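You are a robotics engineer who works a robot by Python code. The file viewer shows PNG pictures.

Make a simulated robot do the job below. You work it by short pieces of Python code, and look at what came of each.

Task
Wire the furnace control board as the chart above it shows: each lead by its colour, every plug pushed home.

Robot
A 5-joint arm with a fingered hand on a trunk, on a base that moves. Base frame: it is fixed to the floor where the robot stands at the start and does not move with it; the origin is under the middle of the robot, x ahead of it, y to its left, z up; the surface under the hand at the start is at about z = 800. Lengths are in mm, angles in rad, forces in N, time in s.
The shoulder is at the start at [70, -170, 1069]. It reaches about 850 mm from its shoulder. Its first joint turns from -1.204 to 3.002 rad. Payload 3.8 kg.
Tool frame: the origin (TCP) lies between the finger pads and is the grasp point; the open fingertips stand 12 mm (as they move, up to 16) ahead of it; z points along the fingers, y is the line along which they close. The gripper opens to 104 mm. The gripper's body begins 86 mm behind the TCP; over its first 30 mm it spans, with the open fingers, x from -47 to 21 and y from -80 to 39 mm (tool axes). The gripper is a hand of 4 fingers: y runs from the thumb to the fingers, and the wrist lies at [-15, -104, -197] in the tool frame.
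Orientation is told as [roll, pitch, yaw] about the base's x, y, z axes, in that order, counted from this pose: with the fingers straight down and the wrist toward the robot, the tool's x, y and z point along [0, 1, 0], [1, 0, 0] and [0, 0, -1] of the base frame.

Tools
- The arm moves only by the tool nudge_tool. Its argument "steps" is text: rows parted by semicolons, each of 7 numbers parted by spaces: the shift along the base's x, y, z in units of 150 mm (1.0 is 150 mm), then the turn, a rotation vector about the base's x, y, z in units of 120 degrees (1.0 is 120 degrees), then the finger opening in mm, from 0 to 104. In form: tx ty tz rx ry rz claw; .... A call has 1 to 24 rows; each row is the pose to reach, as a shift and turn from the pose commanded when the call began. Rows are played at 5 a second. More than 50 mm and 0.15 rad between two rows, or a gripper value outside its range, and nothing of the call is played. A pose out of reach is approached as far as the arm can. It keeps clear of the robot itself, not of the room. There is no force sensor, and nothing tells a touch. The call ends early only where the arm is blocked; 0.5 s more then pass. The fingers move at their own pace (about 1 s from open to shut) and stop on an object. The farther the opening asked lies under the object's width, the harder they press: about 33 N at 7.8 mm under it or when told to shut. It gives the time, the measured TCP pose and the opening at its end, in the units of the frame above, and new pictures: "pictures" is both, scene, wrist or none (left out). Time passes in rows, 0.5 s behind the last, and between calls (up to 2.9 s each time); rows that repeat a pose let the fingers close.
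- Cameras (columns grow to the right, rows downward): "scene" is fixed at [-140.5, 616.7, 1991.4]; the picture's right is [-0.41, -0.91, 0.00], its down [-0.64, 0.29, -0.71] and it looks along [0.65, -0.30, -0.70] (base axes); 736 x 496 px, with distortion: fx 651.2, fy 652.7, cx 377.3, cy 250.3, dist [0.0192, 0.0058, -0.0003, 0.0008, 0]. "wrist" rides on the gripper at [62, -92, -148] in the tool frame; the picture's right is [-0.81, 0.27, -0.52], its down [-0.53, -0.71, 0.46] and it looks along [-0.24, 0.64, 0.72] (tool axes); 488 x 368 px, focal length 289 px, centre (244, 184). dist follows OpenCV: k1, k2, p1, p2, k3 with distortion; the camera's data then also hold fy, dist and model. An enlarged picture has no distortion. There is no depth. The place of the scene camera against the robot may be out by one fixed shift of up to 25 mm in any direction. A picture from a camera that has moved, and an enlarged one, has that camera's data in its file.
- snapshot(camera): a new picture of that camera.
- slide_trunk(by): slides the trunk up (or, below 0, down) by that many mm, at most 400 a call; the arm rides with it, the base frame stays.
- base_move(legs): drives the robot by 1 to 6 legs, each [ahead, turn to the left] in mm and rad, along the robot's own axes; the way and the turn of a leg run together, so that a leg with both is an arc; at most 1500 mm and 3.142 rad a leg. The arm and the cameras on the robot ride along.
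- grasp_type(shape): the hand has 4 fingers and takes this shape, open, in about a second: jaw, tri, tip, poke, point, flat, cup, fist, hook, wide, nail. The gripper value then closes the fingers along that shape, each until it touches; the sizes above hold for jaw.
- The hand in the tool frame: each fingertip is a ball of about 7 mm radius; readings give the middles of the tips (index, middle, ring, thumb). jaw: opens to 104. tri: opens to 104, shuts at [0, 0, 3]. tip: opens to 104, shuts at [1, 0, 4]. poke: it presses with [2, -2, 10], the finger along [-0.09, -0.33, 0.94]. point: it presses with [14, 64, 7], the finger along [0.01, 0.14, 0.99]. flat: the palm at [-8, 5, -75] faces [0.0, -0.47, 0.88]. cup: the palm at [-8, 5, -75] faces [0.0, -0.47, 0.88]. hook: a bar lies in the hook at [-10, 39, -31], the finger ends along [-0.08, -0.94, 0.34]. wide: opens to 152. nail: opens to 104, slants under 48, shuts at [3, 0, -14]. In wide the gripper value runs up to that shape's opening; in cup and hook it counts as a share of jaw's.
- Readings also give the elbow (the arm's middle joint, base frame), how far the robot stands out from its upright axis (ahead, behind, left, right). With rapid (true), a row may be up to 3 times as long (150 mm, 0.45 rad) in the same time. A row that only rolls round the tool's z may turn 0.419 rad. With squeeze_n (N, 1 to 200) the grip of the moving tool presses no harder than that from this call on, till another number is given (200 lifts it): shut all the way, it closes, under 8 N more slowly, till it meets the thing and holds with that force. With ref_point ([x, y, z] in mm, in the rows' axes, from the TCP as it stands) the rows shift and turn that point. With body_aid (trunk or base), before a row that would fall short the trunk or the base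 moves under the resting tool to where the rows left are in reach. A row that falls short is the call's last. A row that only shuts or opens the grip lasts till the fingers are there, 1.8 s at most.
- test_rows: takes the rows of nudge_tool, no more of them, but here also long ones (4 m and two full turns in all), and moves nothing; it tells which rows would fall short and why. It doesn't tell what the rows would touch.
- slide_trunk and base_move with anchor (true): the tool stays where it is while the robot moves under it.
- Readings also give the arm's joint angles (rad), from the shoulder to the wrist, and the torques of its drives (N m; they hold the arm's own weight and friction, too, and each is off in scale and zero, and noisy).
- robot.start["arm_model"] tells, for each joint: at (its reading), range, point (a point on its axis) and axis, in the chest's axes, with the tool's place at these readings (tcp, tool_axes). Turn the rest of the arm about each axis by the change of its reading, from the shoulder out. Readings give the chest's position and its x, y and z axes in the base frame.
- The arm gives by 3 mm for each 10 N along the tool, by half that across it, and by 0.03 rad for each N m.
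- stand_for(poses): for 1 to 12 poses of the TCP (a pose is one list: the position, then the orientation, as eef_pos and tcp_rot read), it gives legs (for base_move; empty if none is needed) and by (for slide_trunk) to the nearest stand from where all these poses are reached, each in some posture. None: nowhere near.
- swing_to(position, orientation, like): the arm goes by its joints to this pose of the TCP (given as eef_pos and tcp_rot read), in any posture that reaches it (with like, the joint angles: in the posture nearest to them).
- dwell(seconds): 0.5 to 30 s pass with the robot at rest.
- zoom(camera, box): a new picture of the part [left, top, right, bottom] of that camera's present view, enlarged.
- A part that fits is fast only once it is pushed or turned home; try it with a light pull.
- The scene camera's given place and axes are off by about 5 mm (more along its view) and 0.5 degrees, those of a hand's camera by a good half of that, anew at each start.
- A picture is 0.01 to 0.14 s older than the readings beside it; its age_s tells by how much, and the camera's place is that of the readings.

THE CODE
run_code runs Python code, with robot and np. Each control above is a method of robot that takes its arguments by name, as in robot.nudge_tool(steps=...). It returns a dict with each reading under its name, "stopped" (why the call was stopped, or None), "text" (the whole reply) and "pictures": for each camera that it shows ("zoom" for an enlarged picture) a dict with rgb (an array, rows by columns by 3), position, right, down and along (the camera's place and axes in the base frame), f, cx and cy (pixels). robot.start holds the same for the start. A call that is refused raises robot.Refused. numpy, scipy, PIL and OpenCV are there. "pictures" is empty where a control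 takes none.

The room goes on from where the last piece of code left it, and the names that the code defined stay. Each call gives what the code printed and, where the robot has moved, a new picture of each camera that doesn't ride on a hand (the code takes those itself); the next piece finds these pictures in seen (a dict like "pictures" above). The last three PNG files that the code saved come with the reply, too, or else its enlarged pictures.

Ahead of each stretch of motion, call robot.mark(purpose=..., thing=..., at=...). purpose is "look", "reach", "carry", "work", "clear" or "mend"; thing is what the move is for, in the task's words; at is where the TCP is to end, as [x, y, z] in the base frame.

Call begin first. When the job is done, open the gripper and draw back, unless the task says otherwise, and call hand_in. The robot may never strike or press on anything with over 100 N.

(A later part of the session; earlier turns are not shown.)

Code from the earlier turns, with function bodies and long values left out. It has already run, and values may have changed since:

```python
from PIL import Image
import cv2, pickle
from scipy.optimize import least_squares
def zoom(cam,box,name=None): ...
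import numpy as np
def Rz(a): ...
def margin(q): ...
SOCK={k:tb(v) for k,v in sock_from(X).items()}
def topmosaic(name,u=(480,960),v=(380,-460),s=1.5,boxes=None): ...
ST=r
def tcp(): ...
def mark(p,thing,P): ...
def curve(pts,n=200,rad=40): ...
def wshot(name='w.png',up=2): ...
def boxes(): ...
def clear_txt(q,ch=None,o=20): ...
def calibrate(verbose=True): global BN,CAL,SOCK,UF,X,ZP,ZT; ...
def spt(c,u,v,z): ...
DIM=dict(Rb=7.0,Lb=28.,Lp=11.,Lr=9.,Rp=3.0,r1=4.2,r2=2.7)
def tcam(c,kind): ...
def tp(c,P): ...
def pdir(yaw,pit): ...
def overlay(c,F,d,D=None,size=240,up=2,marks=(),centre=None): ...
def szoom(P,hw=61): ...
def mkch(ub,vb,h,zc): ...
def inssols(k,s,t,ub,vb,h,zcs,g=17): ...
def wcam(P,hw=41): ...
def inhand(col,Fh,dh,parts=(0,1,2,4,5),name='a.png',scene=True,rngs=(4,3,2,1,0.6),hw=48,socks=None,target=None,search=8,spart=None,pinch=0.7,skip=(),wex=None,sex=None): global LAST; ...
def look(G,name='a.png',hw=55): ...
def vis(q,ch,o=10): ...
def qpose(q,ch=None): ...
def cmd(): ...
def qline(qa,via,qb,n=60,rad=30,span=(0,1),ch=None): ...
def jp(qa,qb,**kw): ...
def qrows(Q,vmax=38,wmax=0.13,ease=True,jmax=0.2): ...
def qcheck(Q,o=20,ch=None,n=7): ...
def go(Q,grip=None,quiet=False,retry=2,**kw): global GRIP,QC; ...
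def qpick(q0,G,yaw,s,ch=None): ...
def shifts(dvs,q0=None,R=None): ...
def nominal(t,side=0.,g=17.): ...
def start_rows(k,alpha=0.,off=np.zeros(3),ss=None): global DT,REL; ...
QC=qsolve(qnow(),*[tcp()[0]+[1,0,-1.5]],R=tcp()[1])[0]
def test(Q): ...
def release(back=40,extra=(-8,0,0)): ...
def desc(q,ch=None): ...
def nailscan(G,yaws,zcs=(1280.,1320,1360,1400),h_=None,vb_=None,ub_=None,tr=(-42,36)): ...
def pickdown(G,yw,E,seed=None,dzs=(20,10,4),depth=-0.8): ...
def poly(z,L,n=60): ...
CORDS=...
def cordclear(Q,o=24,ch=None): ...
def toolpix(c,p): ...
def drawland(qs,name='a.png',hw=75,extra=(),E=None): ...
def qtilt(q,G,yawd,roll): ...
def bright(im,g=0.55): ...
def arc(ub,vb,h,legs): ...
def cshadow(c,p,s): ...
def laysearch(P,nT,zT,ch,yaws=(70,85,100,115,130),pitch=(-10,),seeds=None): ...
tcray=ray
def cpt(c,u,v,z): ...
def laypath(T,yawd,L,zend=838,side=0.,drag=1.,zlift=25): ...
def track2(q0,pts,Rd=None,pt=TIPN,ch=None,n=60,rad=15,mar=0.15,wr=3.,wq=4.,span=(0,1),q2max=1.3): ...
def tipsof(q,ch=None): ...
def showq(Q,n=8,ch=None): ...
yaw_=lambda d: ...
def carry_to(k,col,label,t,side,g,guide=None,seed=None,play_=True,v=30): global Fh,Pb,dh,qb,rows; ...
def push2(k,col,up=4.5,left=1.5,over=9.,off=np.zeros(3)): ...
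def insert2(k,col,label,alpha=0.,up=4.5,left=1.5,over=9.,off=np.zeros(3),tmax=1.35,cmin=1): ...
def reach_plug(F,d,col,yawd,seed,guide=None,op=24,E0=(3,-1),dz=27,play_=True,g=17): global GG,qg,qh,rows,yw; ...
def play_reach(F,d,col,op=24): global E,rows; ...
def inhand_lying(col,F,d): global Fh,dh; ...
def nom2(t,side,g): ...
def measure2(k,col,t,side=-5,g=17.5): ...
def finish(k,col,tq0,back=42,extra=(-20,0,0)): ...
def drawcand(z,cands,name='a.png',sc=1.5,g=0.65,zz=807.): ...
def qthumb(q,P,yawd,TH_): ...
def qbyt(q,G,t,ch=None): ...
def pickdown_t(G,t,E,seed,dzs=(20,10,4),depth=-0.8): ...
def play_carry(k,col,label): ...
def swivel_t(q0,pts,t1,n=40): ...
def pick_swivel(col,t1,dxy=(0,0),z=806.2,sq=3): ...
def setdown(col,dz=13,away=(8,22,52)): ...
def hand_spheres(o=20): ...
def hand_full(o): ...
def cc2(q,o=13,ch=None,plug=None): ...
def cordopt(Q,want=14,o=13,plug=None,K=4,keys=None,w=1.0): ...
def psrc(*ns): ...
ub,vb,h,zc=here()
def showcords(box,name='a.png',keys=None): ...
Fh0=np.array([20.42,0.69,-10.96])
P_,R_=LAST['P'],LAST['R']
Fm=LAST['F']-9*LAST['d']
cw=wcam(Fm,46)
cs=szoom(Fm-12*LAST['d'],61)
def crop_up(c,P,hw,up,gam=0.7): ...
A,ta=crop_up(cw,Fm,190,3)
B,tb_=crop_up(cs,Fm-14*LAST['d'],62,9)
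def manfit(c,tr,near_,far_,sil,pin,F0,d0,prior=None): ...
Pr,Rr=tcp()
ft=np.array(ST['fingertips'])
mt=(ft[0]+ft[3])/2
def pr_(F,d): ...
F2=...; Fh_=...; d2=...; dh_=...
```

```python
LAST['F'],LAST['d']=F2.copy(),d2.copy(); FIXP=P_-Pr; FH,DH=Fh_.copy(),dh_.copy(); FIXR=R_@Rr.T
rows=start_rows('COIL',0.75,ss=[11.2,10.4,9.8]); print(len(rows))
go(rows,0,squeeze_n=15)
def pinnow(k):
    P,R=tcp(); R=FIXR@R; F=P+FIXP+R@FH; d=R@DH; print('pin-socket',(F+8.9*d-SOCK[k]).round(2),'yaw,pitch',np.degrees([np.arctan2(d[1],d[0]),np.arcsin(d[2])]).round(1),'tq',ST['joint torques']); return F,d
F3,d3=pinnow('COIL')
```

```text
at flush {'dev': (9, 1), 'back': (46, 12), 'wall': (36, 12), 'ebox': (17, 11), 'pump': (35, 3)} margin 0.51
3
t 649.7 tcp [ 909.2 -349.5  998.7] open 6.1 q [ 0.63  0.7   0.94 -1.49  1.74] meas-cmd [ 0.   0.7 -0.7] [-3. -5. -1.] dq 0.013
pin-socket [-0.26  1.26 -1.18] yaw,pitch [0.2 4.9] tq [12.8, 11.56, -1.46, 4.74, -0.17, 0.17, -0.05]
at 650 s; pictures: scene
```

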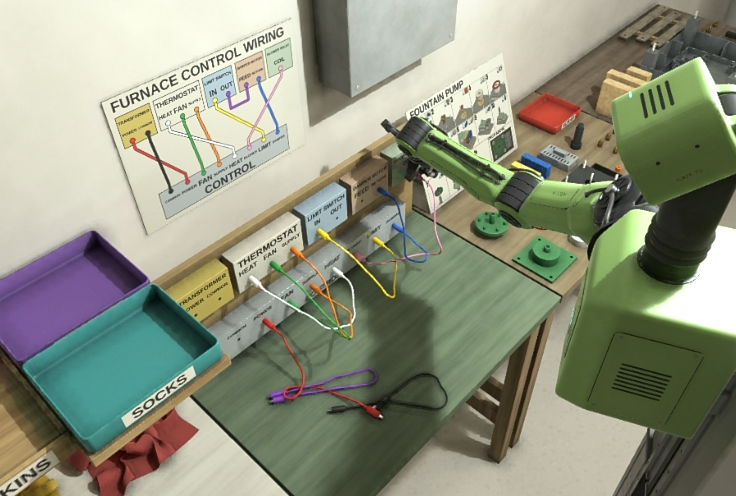

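```python
LAST['F']=F3-0.25*np.array([0,1.26,-1.18]); LAST['d']=d3
rows=start_rows('COIL',1.0,ss=[9.2,8,6.3,4.6]); go(rows,0,squeeze_n=14); pinnow('COIL'); TQ0=ST['joint torques'][5]; look(SOCK['COIL']-BN*8,hw=45,name='c.png')
if TQ0<1.2: print(push2('COIL','pink',up=3.5,left=1.3,over=8.5))
```

```text
at flush {'dev': (10, 1), 'back': (47, 12), 'wall': (37, 12), 'ebox': (17, 11), 'pump': (34, 3)} margin 0.52
t 651.0 tcp [ 911.7 -352.3 1002. ] open 6.1 q [ 0.66  0.7   0.91 -1.48  1.72] meas-cmd [-2.1 -1.2  0.7] [-1.  1. -1.] dq 0.013
pin-socket [ 2.28 -1.65  1.93] yaw,pitch [0.2 4.5] tq [13.53, 11.52, -1.78, 5.89, -0.16, 0.76, 0.03]
t 652.6 tcp [ 921.1 -349.6 1002.8] open 2.8 q [ 0.74  0.69  0.8  -1.44  1.68] meas-cmd [-5.7 -0.2 -3.1] [-7.  5. -2.] dq 0.019
torque 2.46
COIL front face - socket [ 0.5  -0.14  0.15] n 25
0.4959542925773192
at 653 s; pictures: scene, c.png, b.png, a.png
```

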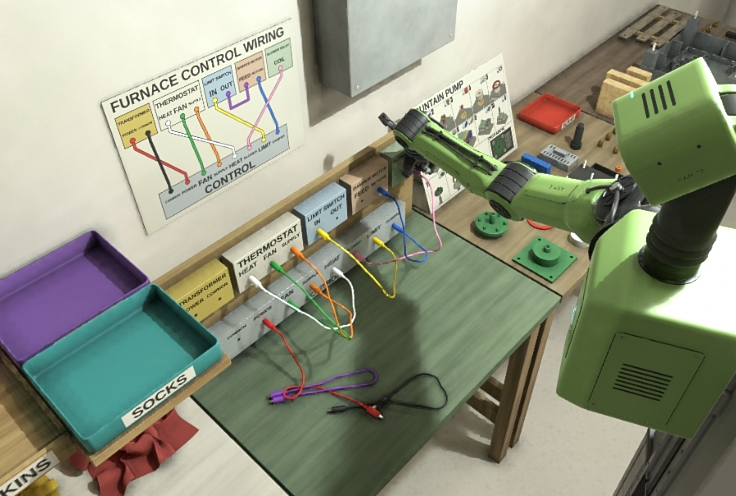

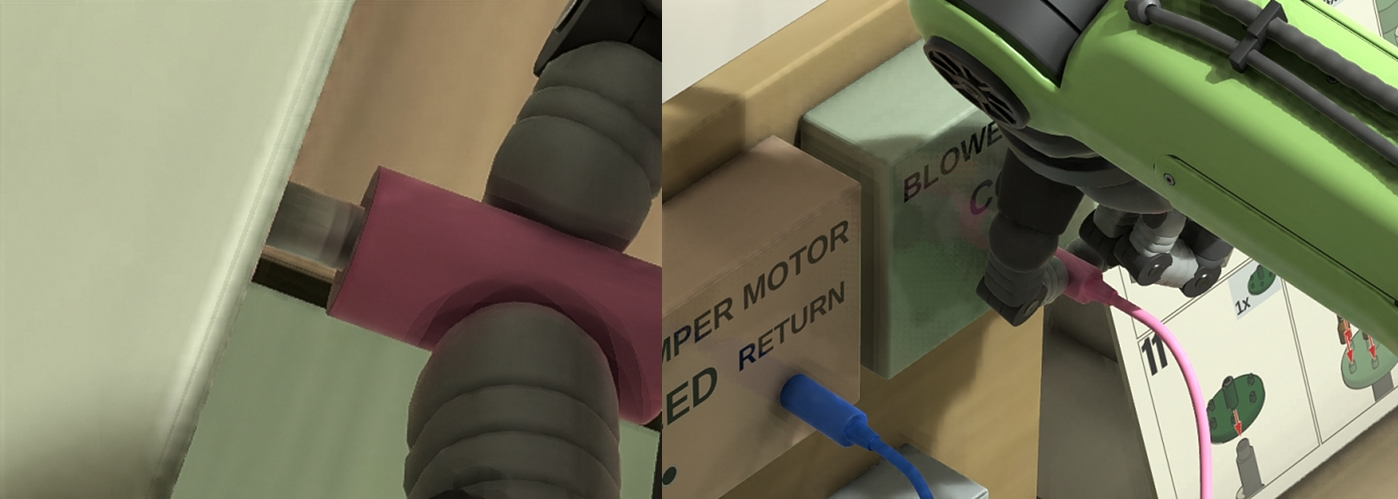

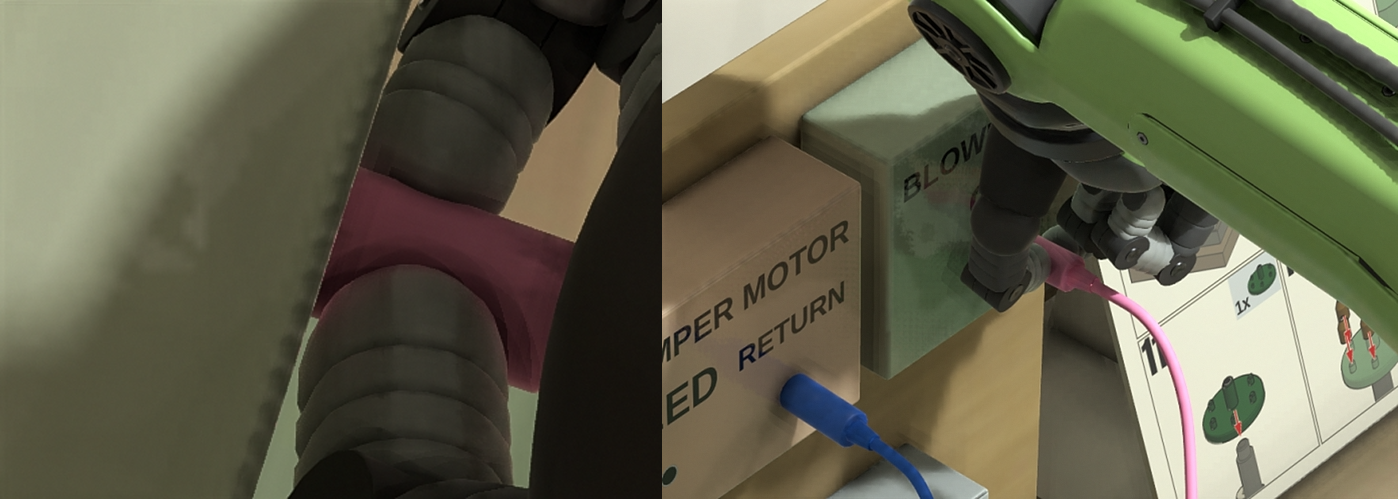

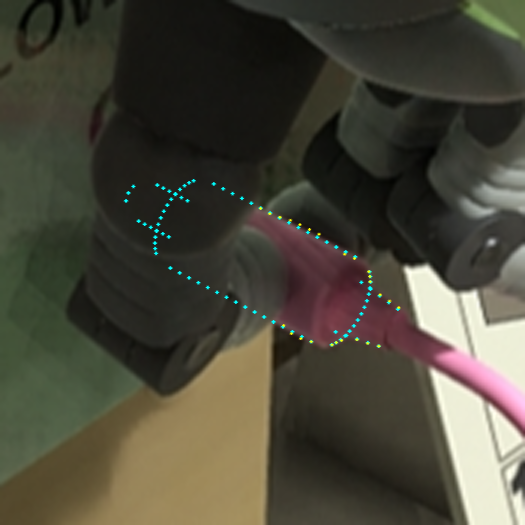

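```python
print({k:v for k,v in boxes().items()} if isinstance(boxes(),dict) else boxes())
CORDS['pink']=curve([SOCK['COIL'],SOCK['COIL']-BN*40,[872,-350,1000],[850,-345,940],[825,-320,870],[825,-270,845],[850,-205,850],SOCK['cBLOWER']-BN*40,SOCK['cBLOWER']],100,10)
for bk,e_ in [(25,(-30,0,0)),(30,(-45,0,0)),(20,(-40,0,0)),(35,(-60,0,0))]:
    qr=release(bk,e_); Q=qline(QC,[],qr,n=15); print(bk,e_,qpose(qr)[0].round(0),cordclear(Q,24)['pink'],[clear_txt(q,o=24).get('ebox') for q in Q[::3]])
```

```text
{'table': ([505, -1500, 0], [1100, 1500, 800.0]), 'strip': ([935.1261778946214, -345, 800.0], [1100, 240, 918]), 'dev': ([935.1261778946214, -415, 980], [1100, 320, 1100]), 'back': ([977.1261778946214, -440, 0], [1100, 335, 1125]), 'wall': ([1000, -2000, 0], [1200, 2000, 2500]), 'shelf': ([690, 335, 1115], [1100, 1500, 1215]), 'ebox': ([890, -700, 1200], [1100, -330, 1800]), 'pump': ([820, -900, 0], [1100, -445, 1080]), 'parts': ([505, -1000, 0], [1100, -455, 860])}
25 (-30, 0, 0) [ 890. -353. 1030.] (10, 0) [(10, 11), (16, 11), (21, 11), (21, 10), (20, 10)]
30 (-45, 0, 0) [ 874. -354. 1034.] (10, 0) [(10, 11), (18, 11), (23, 10), (24, 10), (27, 10)]
20 (-40, 0, 0) [ 882. -352. 1025.] (10, 0) [(10, 11), (17, 11), (25, 11), (26, 10), (29, 10)]
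35 (-60, 0, 0) [ 858. -355. 1039.] (10, 0) [(10, 11), (21, 11), (25, 10), (29, 10), (36, 10)]
at 653 s; pictures: none, as the robot has not moved
```

```python
print(finish('COIL','pink',TQ0,30,(-45,0,0)))
topmosaic('a.png',u=(490,900),v=(350,-300),s=2.0);
```

```text
t 653.9 tcp [ 917.8 -351.3 1000.6] open 4.1 q [ 0.69  0.7   0.86 -1.47  1.7 ] meas-cmd [ 1.2 -0.6 -2.5] [-4. -6.  1.] dq 0.012
COIL front face - socket [-0.3  -0.04  0.05] n 25
pull torque change -1.44
{'dev': (61, 4), 'wall': (77, 12), 'ebox': (39, 10), 'pump': (29, 3)} 0.25
t 656.4 tcp [ 860.7 -353.7 1031.2] open 23.4 q [ 0.5   0.75  1.24 -1.76  1.77] meas-cmd [-3.3  0.9 -0.7] [-3.  1. -0.] dq 0.017
COIL front face - socket [-0.33  0.21 -0.22] n 36
True
at 656 s; pictures: scene, c.png, b.png, a.png
```

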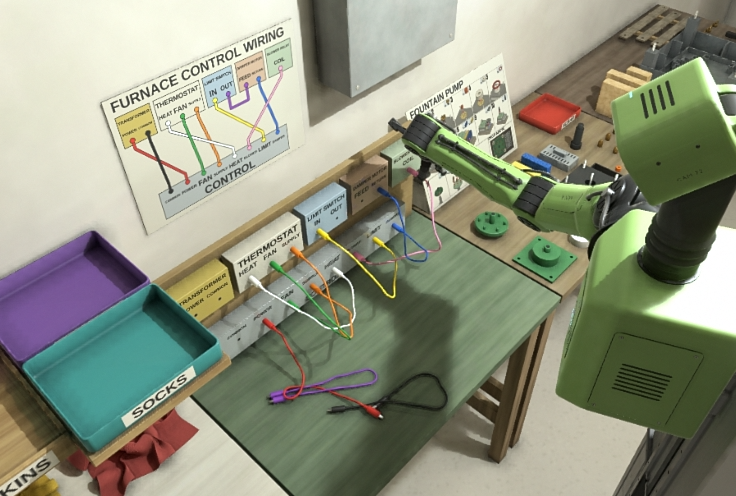

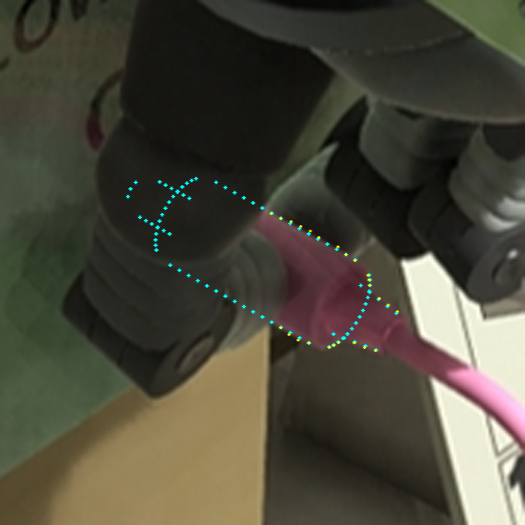

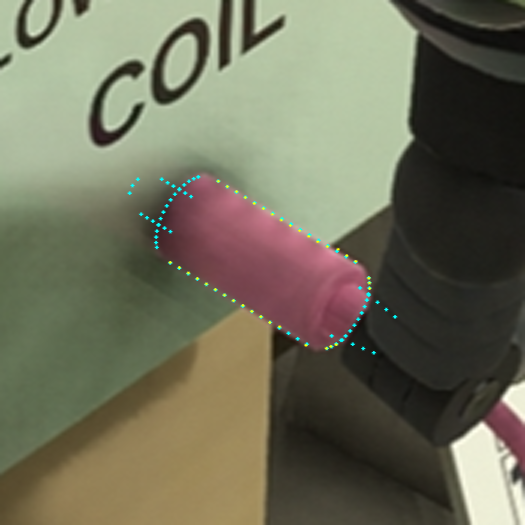

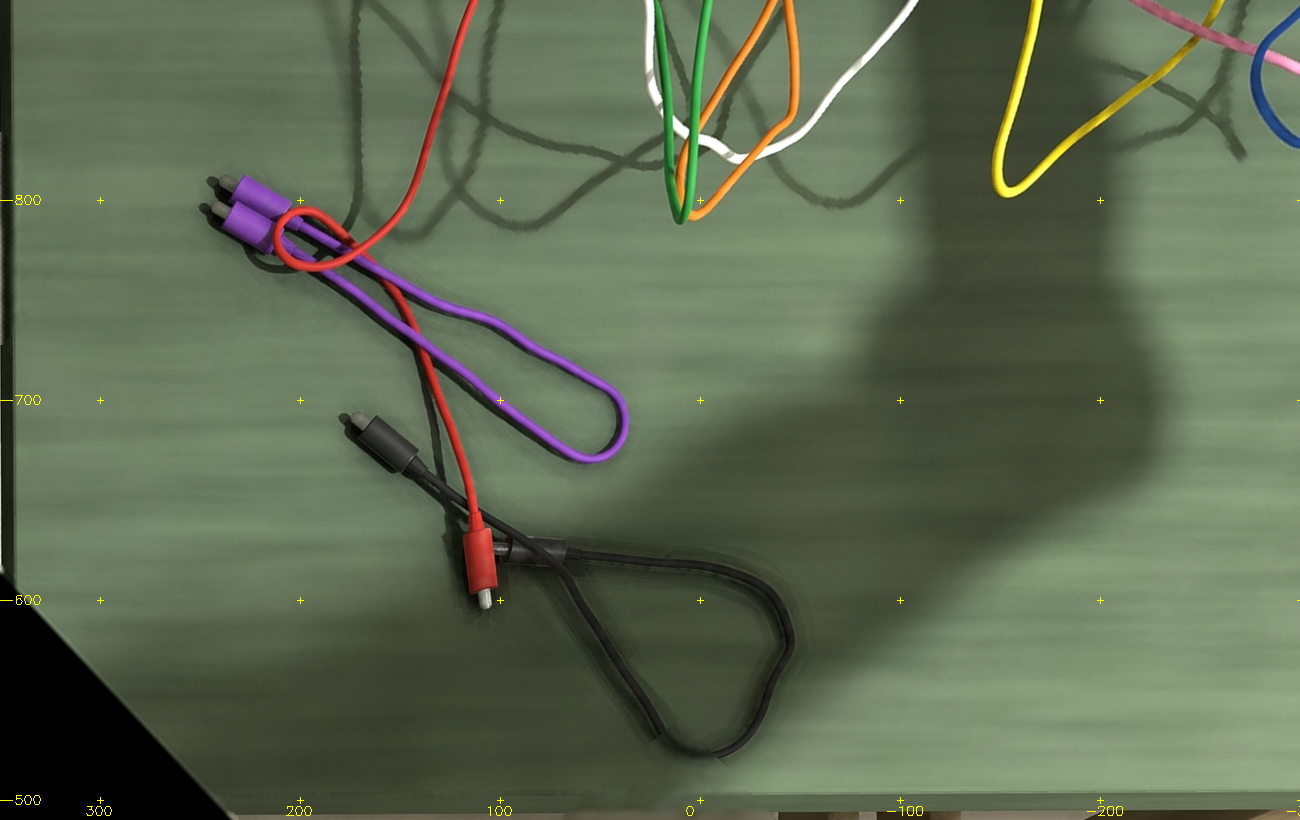

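```python
wshot('c.png',2)
c=wcam(SOCK['COIL']-BN*10,32); Image.fromarray(cv2.resize(c['rgb'],None,fx=2,fy=2,interpolation=cv2.INTER_CUBIC)).save('b.png')
z=zoom('scene',[255,345,395,435],'a.png')
```

```text
at 656 s; pictures: c.png, b.png, a.png
```

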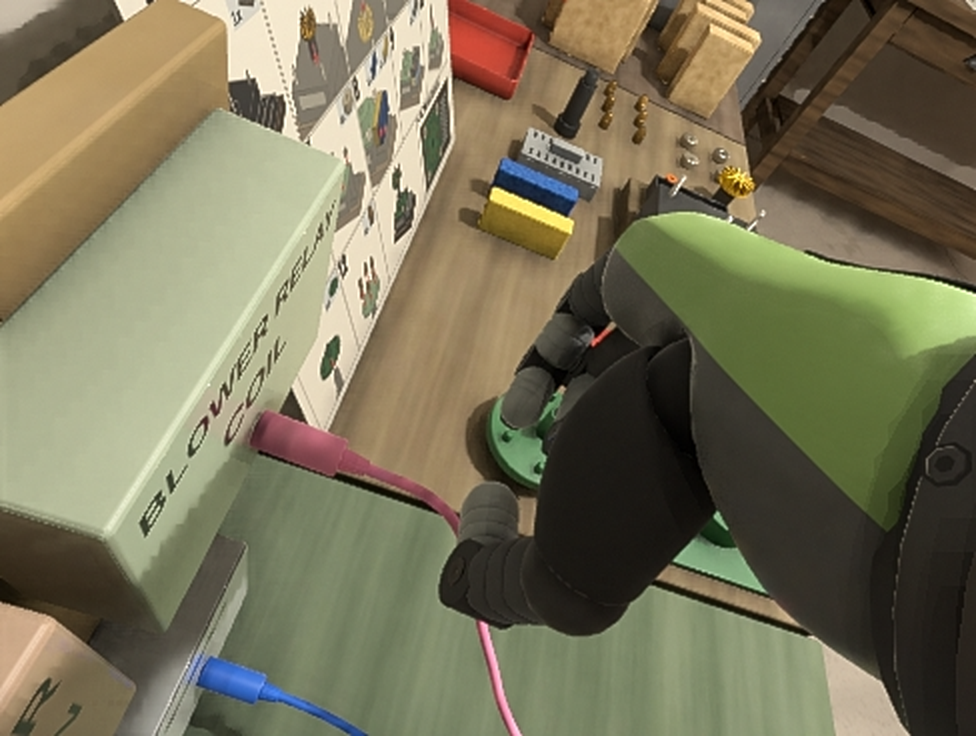

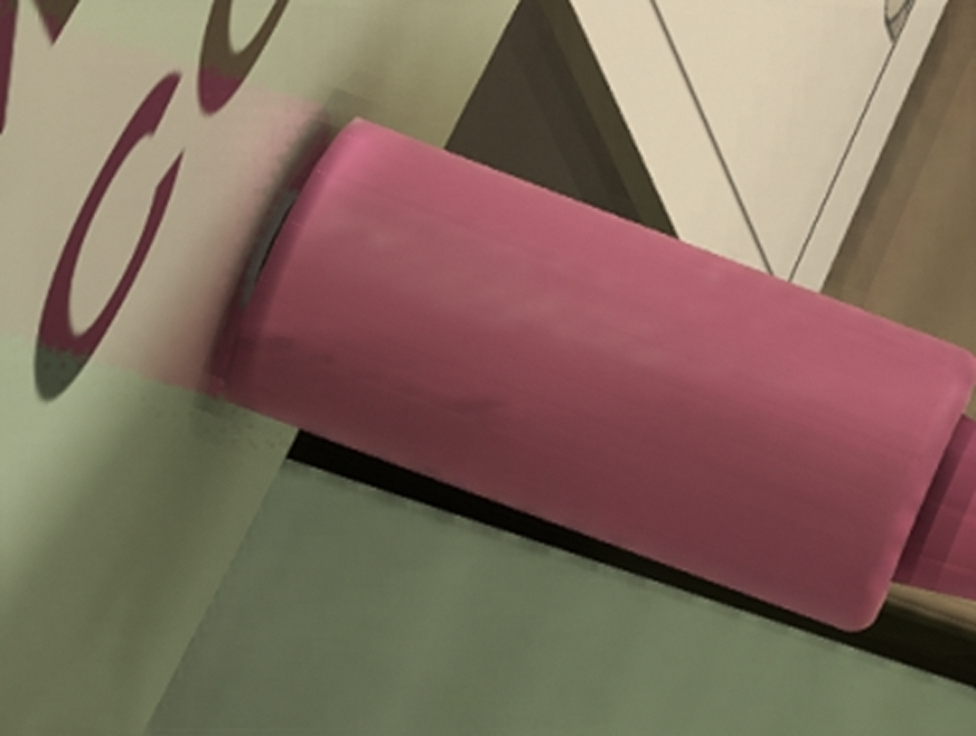

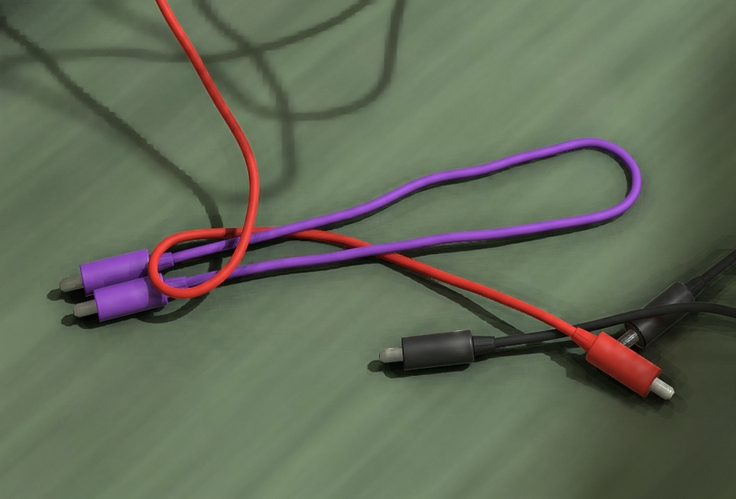

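```python
w=tcam(wshot(None),'w'); print(w['o'])
ims=[]
for k in ('COIL','cDAMPER'):
    v_=SOCK[k]-w['o']; print(k,'angle',np.degrees(np.arcsin(v_@BN/np.linalg.norm(v_))).round(1),'dist',np.linalg.norm(v_).round(0))
    c=wcam(SOCK[k]-BN*4,30); x,y=tp(c,SOCK[k]-BN*3); im=c['rgb']; x=int(np.clip(x,110,im.shape[1]-110)); y=int(np.clip(y,110,im.shape[0]-110)); ims.append(cv2.resize(im[y-110:y+110,x-110:x+110],None,fx=3,fy=3,interpolation=cv2.INTER_CUBIC))
Image.fromarray(np.hstack(ims)).save('a.png')
ims=[]
for k,c_ in (('COIL','pink'),('RETURN','blue'),('IN','yellow'),('hSUPPLY','orange')):
    cs=szoom(SOCK[k]-BN*6); x,y=map(int,tp(cs,SOCK[k]-BN*6)); ims.append(cv2.resize(cs['rgb'][y-35:y+35,x-35:x+35],None,fx=5,fy=5,interpolation=cv2.INTER_CUBIC))
Image.fromarray(np.hstack(ims)).save('b.png')
```

```text
[ 900.398 -267.276 1193.692]
COIL angle 10.4 dist 201.0
cDAMPER angle 6.2 dist 332.0
at 656 s; pictures: a.png, b.png
```

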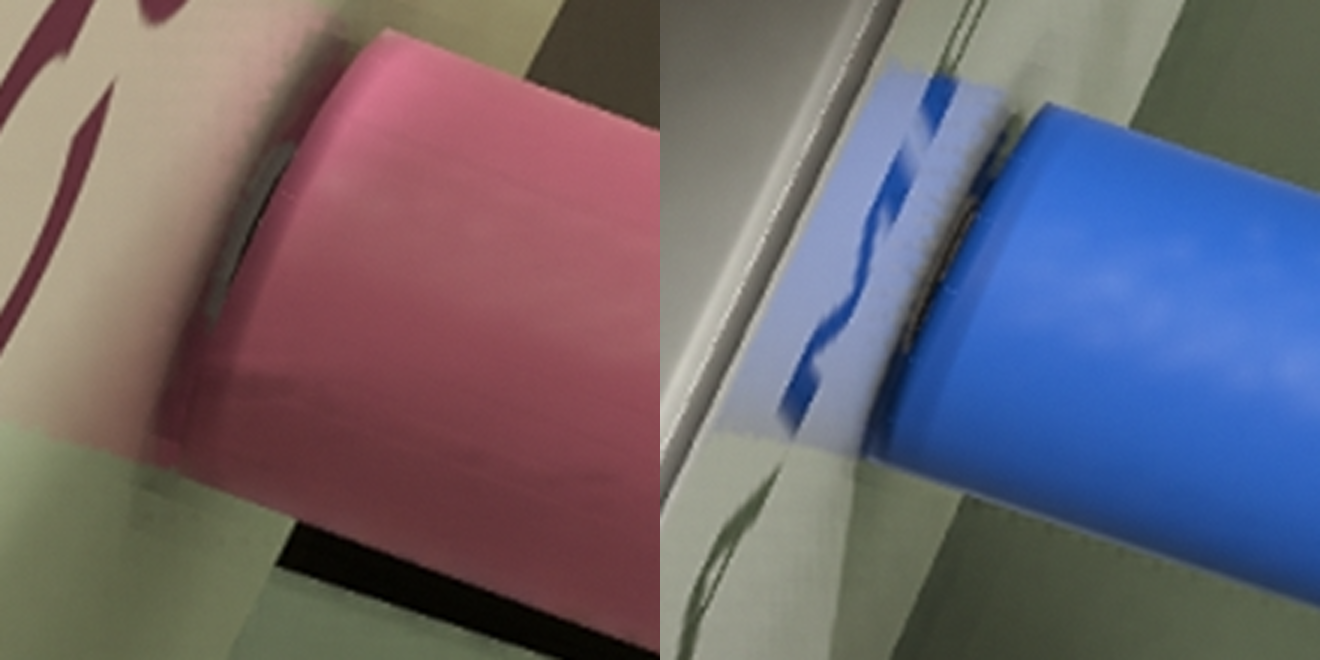

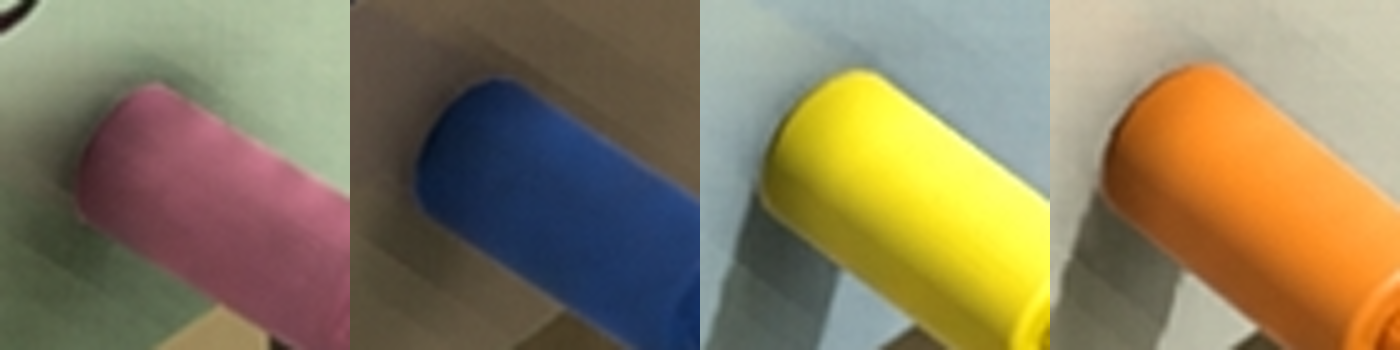

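```python
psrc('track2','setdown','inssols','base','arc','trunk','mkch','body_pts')
Fh,dh=nominal(28,-3.5,17.5)
def insclear(k,ub_,vb_,hd,zcs,t=28):
    S=inssols(k,1,t,ub_,vb_,np.radians(hd),np.array(zcs,float)); S=S[S[:,2]==0] if len(S) else S
    for a in S:
        ch=mkch(ub_,vb_,np.radians(hd),a[0]); c13=cc2(a[4:],13,ch); c24=cc2(a[4:],24,ch)
        print(f'{k} ({ub_:.0f},{vb_:.0f}) h{hd} z{a[0]:.0f} roll {a[1]:.0f} m{a[3]:.2f} vis{vis(a[4:],ch)}',{n_:(int(c13[n_].min()),int(c24[n_].min())) for n_ in c13 if c24[n_].min()<30})
for k in ('FEED','OUT'):
    for hd in (23.6,28,32,36): insclear(k,ub,vb,hd,[1300,1380,1460])
```

```text
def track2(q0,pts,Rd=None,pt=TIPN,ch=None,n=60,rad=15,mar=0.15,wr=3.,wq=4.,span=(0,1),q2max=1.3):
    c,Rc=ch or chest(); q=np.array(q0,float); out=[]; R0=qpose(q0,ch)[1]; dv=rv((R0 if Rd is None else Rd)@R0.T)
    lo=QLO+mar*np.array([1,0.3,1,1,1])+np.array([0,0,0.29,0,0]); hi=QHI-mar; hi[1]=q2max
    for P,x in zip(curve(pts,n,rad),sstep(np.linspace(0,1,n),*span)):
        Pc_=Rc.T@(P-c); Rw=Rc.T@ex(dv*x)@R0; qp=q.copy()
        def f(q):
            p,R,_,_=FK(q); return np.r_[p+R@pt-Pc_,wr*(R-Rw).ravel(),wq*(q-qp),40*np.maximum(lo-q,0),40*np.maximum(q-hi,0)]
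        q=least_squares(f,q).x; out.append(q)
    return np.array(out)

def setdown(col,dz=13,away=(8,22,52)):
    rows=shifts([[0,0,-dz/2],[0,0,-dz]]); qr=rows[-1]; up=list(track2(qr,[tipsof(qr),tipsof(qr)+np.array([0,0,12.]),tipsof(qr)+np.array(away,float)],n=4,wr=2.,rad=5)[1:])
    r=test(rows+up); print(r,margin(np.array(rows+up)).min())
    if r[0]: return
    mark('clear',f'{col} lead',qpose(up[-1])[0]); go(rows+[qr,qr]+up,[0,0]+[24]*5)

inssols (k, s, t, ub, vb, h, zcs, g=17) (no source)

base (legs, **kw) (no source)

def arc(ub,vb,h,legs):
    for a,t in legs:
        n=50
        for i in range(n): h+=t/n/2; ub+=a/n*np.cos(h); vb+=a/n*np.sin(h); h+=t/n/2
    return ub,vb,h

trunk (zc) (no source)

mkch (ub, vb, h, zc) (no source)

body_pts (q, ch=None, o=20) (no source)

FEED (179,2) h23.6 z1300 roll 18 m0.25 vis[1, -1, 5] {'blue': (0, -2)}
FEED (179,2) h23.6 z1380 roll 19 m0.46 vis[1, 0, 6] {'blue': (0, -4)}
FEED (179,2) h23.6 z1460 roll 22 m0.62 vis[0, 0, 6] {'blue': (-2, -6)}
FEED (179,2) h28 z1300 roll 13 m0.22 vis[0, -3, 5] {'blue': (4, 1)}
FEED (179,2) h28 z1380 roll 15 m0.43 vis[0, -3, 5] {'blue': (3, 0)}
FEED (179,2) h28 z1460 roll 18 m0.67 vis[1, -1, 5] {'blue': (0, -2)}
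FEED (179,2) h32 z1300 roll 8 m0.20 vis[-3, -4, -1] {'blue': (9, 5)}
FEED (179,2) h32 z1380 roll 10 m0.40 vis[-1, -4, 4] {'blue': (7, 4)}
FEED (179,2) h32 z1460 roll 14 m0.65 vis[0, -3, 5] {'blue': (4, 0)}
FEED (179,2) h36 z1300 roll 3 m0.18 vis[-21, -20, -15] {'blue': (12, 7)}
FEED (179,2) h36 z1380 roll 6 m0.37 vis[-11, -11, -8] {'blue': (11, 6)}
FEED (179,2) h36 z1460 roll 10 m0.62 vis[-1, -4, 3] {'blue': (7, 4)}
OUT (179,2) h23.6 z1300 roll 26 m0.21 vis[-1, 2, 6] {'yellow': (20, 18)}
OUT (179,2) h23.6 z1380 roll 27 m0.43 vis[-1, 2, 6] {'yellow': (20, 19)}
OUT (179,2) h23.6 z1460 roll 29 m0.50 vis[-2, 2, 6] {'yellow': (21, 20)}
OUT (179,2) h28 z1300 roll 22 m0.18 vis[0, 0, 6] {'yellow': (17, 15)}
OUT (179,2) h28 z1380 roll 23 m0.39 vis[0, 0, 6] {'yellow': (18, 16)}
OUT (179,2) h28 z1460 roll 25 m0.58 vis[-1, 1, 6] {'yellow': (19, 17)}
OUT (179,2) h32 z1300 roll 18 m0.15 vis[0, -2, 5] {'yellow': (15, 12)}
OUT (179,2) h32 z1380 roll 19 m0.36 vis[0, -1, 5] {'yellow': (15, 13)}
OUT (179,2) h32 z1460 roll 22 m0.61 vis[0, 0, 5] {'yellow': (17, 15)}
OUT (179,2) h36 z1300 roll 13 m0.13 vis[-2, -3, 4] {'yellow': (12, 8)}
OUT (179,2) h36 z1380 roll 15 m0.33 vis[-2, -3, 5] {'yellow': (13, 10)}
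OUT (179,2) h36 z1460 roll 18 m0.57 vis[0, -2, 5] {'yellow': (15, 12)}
at 656 s; pictures: none, as the robot has not moved
```

```python
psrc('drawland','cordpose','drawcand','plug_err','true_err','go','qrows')
U=np.array([spt(z,*p,802.8) for p in [(490,167),(540,153),(590,143),(615,152),(633,170),(637,190),(628,207),(605,217),(560,224),(500,234)]]); print(U.round(1))
print([spt(z,*p,807).round(0) for p in [(82,279),(96,305),(170,257),(187,282)]])
nailscan([673,47],[105,120,135,150],zcs=(zc,))
```

```text
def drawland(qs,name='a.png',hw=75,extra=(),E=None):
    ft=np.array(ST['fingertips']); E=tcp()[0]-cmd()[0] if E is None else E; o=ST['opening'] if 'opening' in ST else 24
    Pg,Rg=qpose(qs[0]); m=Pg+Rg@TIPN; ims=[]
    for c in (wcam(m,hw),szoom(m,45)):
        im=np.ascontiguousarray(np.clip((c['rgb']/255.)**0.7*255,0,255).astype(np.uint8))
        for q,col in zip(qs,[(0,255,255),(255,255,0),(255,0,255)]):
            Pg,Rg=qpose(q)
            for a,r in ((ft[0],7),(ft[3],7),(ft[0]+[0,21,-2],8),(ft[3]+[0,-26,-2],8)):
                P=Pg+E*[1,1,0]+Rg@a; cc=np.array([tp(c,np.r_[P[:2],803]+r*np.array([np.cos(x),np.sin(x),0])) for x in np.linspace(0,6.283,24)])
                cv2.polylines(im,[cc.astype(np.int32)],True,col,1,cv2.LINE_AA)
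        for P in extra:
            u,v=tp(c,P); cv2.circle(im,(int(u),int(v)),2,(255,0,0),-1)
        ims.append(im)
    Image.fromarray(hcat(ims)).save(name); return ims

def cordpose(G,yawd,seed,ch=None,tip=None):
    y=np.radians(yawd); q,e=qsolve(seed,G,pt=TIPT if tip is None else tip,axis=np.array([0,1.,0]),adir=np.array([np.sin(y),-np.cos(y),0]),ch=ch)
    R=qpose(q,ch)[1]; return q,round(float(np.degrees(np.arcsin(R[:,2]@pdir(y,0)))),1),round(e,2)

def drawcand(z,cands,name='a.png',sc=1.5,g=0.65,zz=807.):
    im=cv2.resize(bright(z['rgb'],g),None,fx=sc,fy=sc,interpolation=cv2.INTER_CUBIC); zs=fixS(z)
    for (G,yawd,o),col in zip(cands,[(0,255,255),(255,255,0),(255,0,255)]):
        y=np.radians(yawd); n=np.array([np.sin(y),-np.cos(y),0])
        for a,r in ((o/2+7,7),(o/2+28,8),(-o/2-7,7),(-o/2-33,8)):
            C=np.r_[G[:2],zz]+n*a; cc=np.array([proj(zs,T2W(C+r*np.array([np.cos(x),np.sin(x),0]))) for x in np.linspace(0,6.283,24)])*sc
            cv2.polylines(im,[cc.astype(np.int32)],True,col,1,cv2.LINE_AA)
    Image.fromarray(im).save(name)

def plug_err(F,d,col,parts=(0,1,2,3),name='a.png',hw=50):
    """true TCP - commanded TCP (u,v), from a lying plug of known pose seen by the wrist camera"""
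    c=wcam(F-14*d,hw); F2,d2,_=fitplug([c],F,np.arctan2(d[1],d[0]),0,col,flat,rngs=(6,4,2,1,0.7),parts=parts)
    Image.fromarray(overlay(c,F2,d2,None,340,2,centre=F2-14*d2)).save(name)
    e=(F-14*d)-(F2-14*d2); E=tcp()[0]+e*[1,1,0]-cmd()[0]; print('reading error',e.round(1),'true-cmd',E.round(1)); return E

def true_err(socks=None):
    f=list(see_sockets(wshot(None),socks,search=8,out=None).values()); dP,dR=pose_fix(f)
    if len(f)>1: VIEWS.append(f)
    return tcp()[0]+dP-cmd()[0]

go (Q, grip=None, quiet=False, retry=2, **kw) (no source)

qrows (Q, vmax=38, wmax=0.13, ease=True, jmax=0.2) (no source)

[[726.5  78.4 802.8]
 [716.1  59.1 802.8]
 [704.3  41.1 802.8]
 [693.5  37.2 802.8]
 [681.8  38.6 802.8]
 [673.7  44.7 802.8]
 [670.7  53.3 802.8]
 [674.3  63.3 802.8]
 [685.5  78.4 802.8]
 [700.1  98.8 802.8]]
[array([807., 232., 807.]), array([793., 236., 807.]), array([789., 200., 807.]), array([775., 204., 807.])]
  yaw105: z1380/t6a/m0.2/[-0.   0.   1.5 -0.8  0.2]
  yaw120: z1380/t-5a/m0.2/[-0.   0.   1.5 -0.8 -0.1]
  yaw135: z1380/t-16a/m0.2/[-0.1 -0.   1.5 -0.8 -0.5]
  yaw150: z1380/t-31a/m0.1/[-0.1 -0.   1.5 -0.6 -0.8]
at 656 s; pictures: none, as the robot has not moved
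```

```python
GU=np.array([673.3,45.3,804.5]); yw=np.radians(121)
qg,t=qpick(np.array([0,0.,1.5,-0.8,-0.1]),GU+[1,-1,0],yw,1); print(t,desc(qg),margin(qg))
qh=shifts([[0,0,26]],qg)[0]; qh2=shifts([[0,0,30]],qh)[0]
Q=np.vstack([jp(QC,qh2,guide=[[760,-270,1040],[690,-100,960]],wg=2,o=20,cl=28),qline(qh2,[],qh,n=6)]); qcheck(Q,o=20); print(cordclear(Q[::2],20))
rows=qrows(Q,38,0.135); print(len(rows),test(rows[:24])); REACH=rows
P0=tipsof(qg); pts=[P0,[668,38,825],[650,0,860],[642,-30,945],[665,-55,1010],[700,-72,1068]]
QL=track2(qg,pts,wr=3.); showq(QL); print(margin(QL).min(),cordclear(QL[::3],10))
P1=tipsof(QL[-1]); QD=track2(QL[-1],[P1,[700,-72,1045],[715,-35,1020],[680,-90,990],[625,-190,920],[594,-245,840]],Rd=Rz(np.radians(-10))@qpose(qg)[1],wr=3.); showq(QD); print(margin(QD).min(),cordclear(QD[::3],10))
```

```text
-5.890866269954485 [677.  41. 791.] xaz 121 t -6 ytilt 0 q [-0.03  0.01  1.53 -0.84 -0.16] 0.18024492034938475
margins [1.06 0.18 0.41 0.11 1.23] clear {'table': (22, 0), 'dev': (61, 4), 'wall': (77, 12), 'ebox': (39, 10), 'pump': (31, 3)} path [(863, -354, 1031), (801, -296, 1031), (750, -228, 1016), (716, -156, 984), (693, -83, 941), (682, -13, 890), (676, 41, 816)]
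{'white': (76, 82), 'orange': (31, 76), 'green': (23, 76), 'yellow': (104, 56), 'blue': (73, 2), 'pink': (36, 0)}
19 ([], 'every row is in reach')
   [674.  44. 804.] xaz 121 t -6 ytilt 0 q [-0.03  0.01  1.53 -0.84 -0.16]
   [661.  24. 838.] xaz 120 t -7 ytilt 0 q [-0.11  0.03  1.72 -0.95 -0.15]
   [650.  -2. 868.] xaz 119 t -9 ytilt 0 q [-0.18  0.08  1.88 -1.04 -0.11]
   [645. -18. 912.] xaz 118 t -10 ytilt 1 q [-0.2   0.13  2.05 -1.18 -0.07]
   [645. -32. 951.] xaz 117 t -12 ytilt 1 q [-0.2   0.18  2.18 -1.3  -0.04]
   [659. -48. 993.] xaz 115 t -14 ytilt 2 q [-0.14  0.25  2.27 -1.45  0.01]
   [ 676.  -61. 1029.] xaz 113 t -17 ytilt 2 q [-0.06  0.31  2.31 -1.57  0.03]
   [ 700.  -72. 1068.] xaz 111 t -20 ytilt 3 q [ 0.07  0.36  2.32 -1.71  0.02]
0.18024492034938475 {'white': (74, 0), 'orange': (37, 0), 'green': (32, 0), 'yellow': (130, 3), 'blue': (245, 19), 'pink': (241, 4)}
   [ 700.  -72. 1068.] xaz 111 t -20 ytilt 3 q [ 0.07  0.36  2.32 -1.71  0.02]
   [ 709.  -49. 1030.] xaz 112 t -16 ytilt 2 q [ 0.06  0.28  2.2  -1.58  0.  ]
   [ 695.  -66. 1003.] xaz 112 t -17 ytilt 0 q [-0.03  0.31  2.19 -1.52  0.04]
   [ 670. -109.  977.] xaz 110 t -18 ytilt -0 q [-0.19  0.43  2.22 -1.42  0.18]
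   [ 649. -146.  951.] xaz 108 t -19 ytilt 1 q [-0.35  0.55  2.2  -1.27  0.34]
   [ 627. -187.  921.] xaz 108 t -17 ytilt 1 q [-0.54  0.71  2.15 -1.04  0.56]
   [ 611. -215.  884.] xaz 108 t -12 ytilt 2 q [-0.65  0.78  2.02 -0.78  0.69]
   [ 594. -245.  840.] xaz 108 t -9 ytilt 2 q [-0.7   0.76  1.85 -0.55  0.71]
0.19340512448983604 {'white': (166, 5), 'orange': (109, 4), 'green': (133, 4), 'yellow': (136, 4), 'blue': (169, 18), 'pink': (187, 19)}
at 656 s; pictures: scene
```

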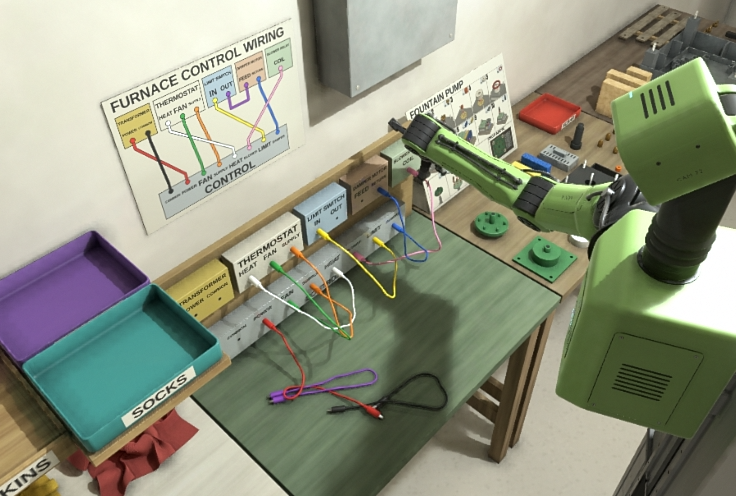

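```python
mark('reach','purple lead',qpose(qg)[0])
go(REACH,20)
drawland([qg],extra=[u_ for u_ in U],E=np.array([1,-1,0.])*0+(tcp()[0]-cmd()[0]))
```

```text
t 660.6 tcp [678.   41.8 816.2] open 21.0 q [-0.04  0.    1.62 -0.93 -0.16] meas-cmd [ 1.4  0.5 -0.3] [ 1. -2.  1.] dq 0.005
at 661 s; pictures: scene, a.png
```

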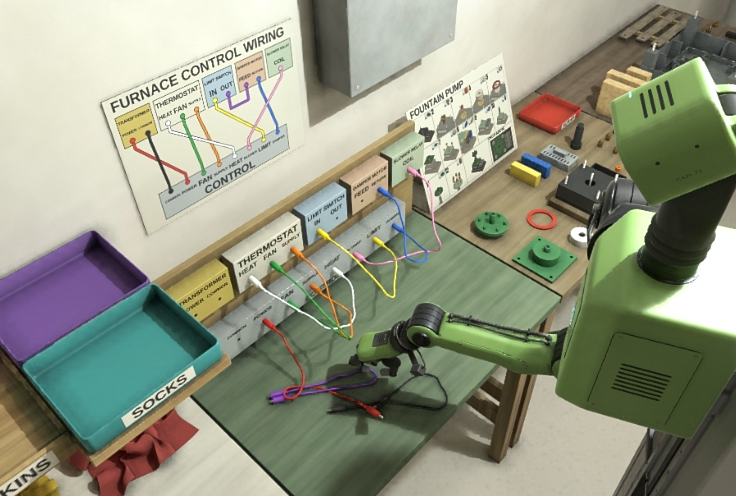

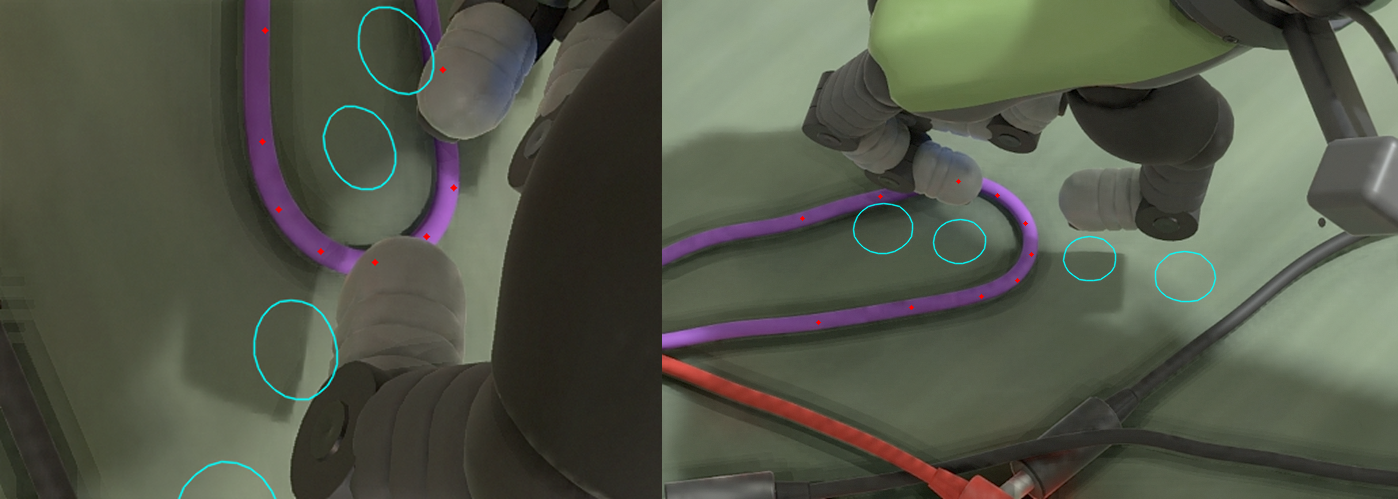

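```python
E=tcp()[0]-cmd()[0]
rows,t=pickdown(GU,yw,np.array([0.5,0.3,0]),depth=0,dzs=(18,9,3.5))
go(rows,20,quiet=True); go([QC]*4,0,squeeze_n=7)
P0=tipsof(QC); pts=[P0,P0+[0,0,8],[668,38,827],[650,0,860],[642,-30,945],[665,-55,1010],[700,-72,1068]]
QL=track2(QC,pts,wr=3.,n=90); LR=qrows(QL,24,0.1); print(len(LR),[tipsof(q).round(0) for q in LR[:6]])
mark('carry','purple lead',qpose(QL[-1])[0]); go(LR[:4],0,squeeze_n=8); look(tipsof(QC),hw=70)
```

```text
pick t -5.8
t 663.0 tcp [677.7  43.9 793.4] open 1.3 q [-0.04  0.    1.54 -0.84 -0.16] meas-cmd [2.5 1.9 2.9] [ 7. -9. -1.] dq 0.009
15 [array([671.,  43., 817.]), array([664.,  30., 834.]), array([657.,  14., 848.]), array([650.,  -0., 864.]), array([648.,  -9., 885.]), array([646., -16., 906.])]
t 664.4 tcp [650.3  -3.9 850.5] open 0.1 q [-0.18  0.08  1.87 -1.03 -0.12] meas-cmd [-2.6 -0.2  0.4] [-2. -1. -0.] dq 0.005
at 665 s; pictures: scene, a.png
```

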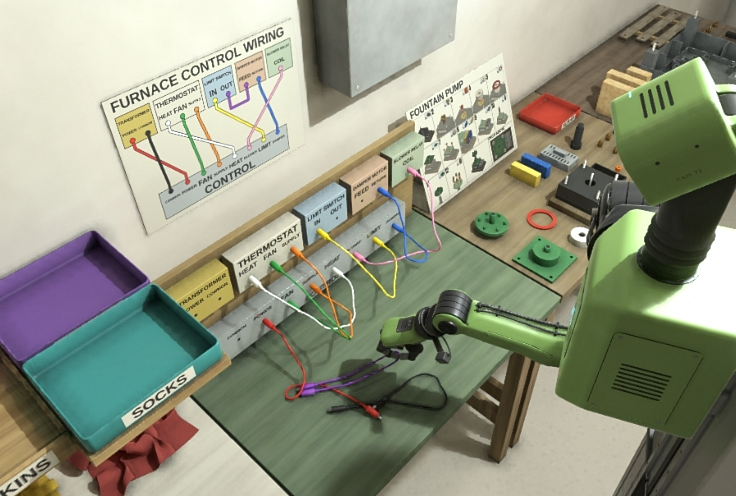

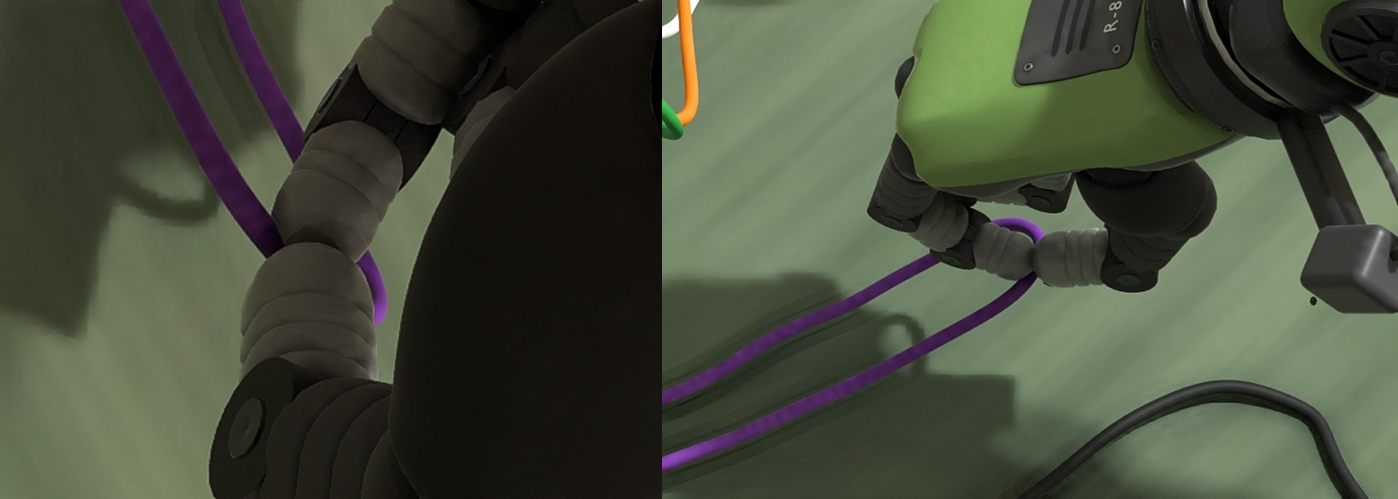

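```python
zoom('scene',[255,335,415,440],'b.png')
go(LR[4:10],0,squeeze_n=8); z=zoom('scene',[265,290,465,440],'a.png')
```

```text
t 666.4 tcp [659.9 -52.3 974.5] open 0.1 q [-0.15  0.25  2.26 -1.43  0.01] meas-cmd [-0.8 -0.7 -1. ] [ 4. -5. -3.] dq 0.011
at 666 s; pictures: scene, b.png, a.png
```

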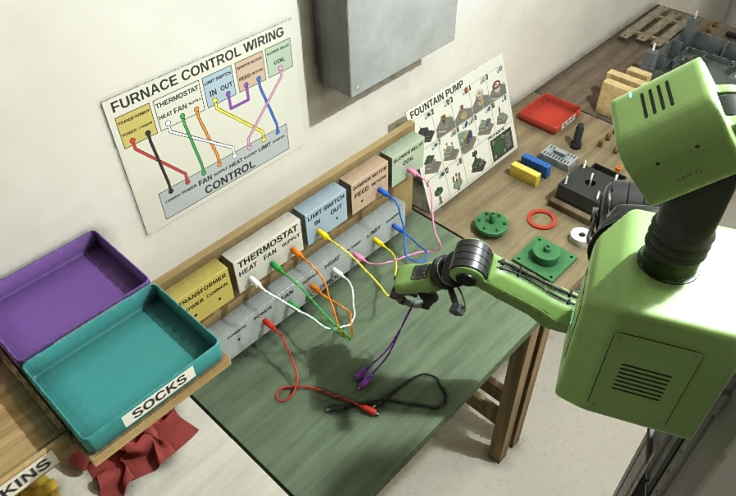

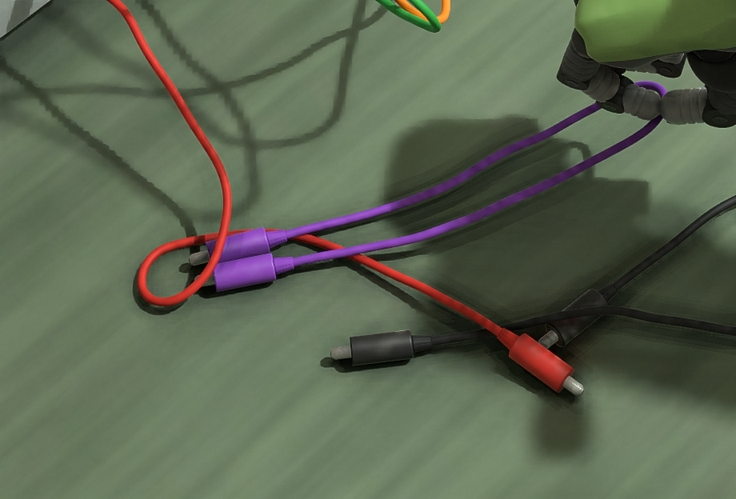

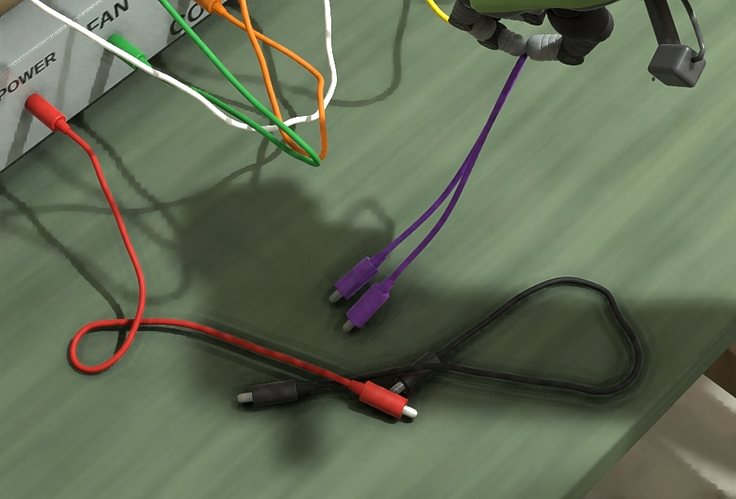

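```python
go(LR[10:],0,squeeze_n=8); z=zoom('scene',[340,230,490,380],'a.png'); wshot('b.png',2); print(tipsof(QC))
```

```text
t 667.9 tcp [ 704.2  -74.9 1053.5] open 0.1 q [ 0.08  0.34  2.31 -1.72  0.01] meas-cmd [ 0.8  3.2 -1.8] [5. 3. 2.] dq 0.009
[ 699.997  -71.988 1067.996]
at 668 s; pictures: scene, a.png, b.png
```

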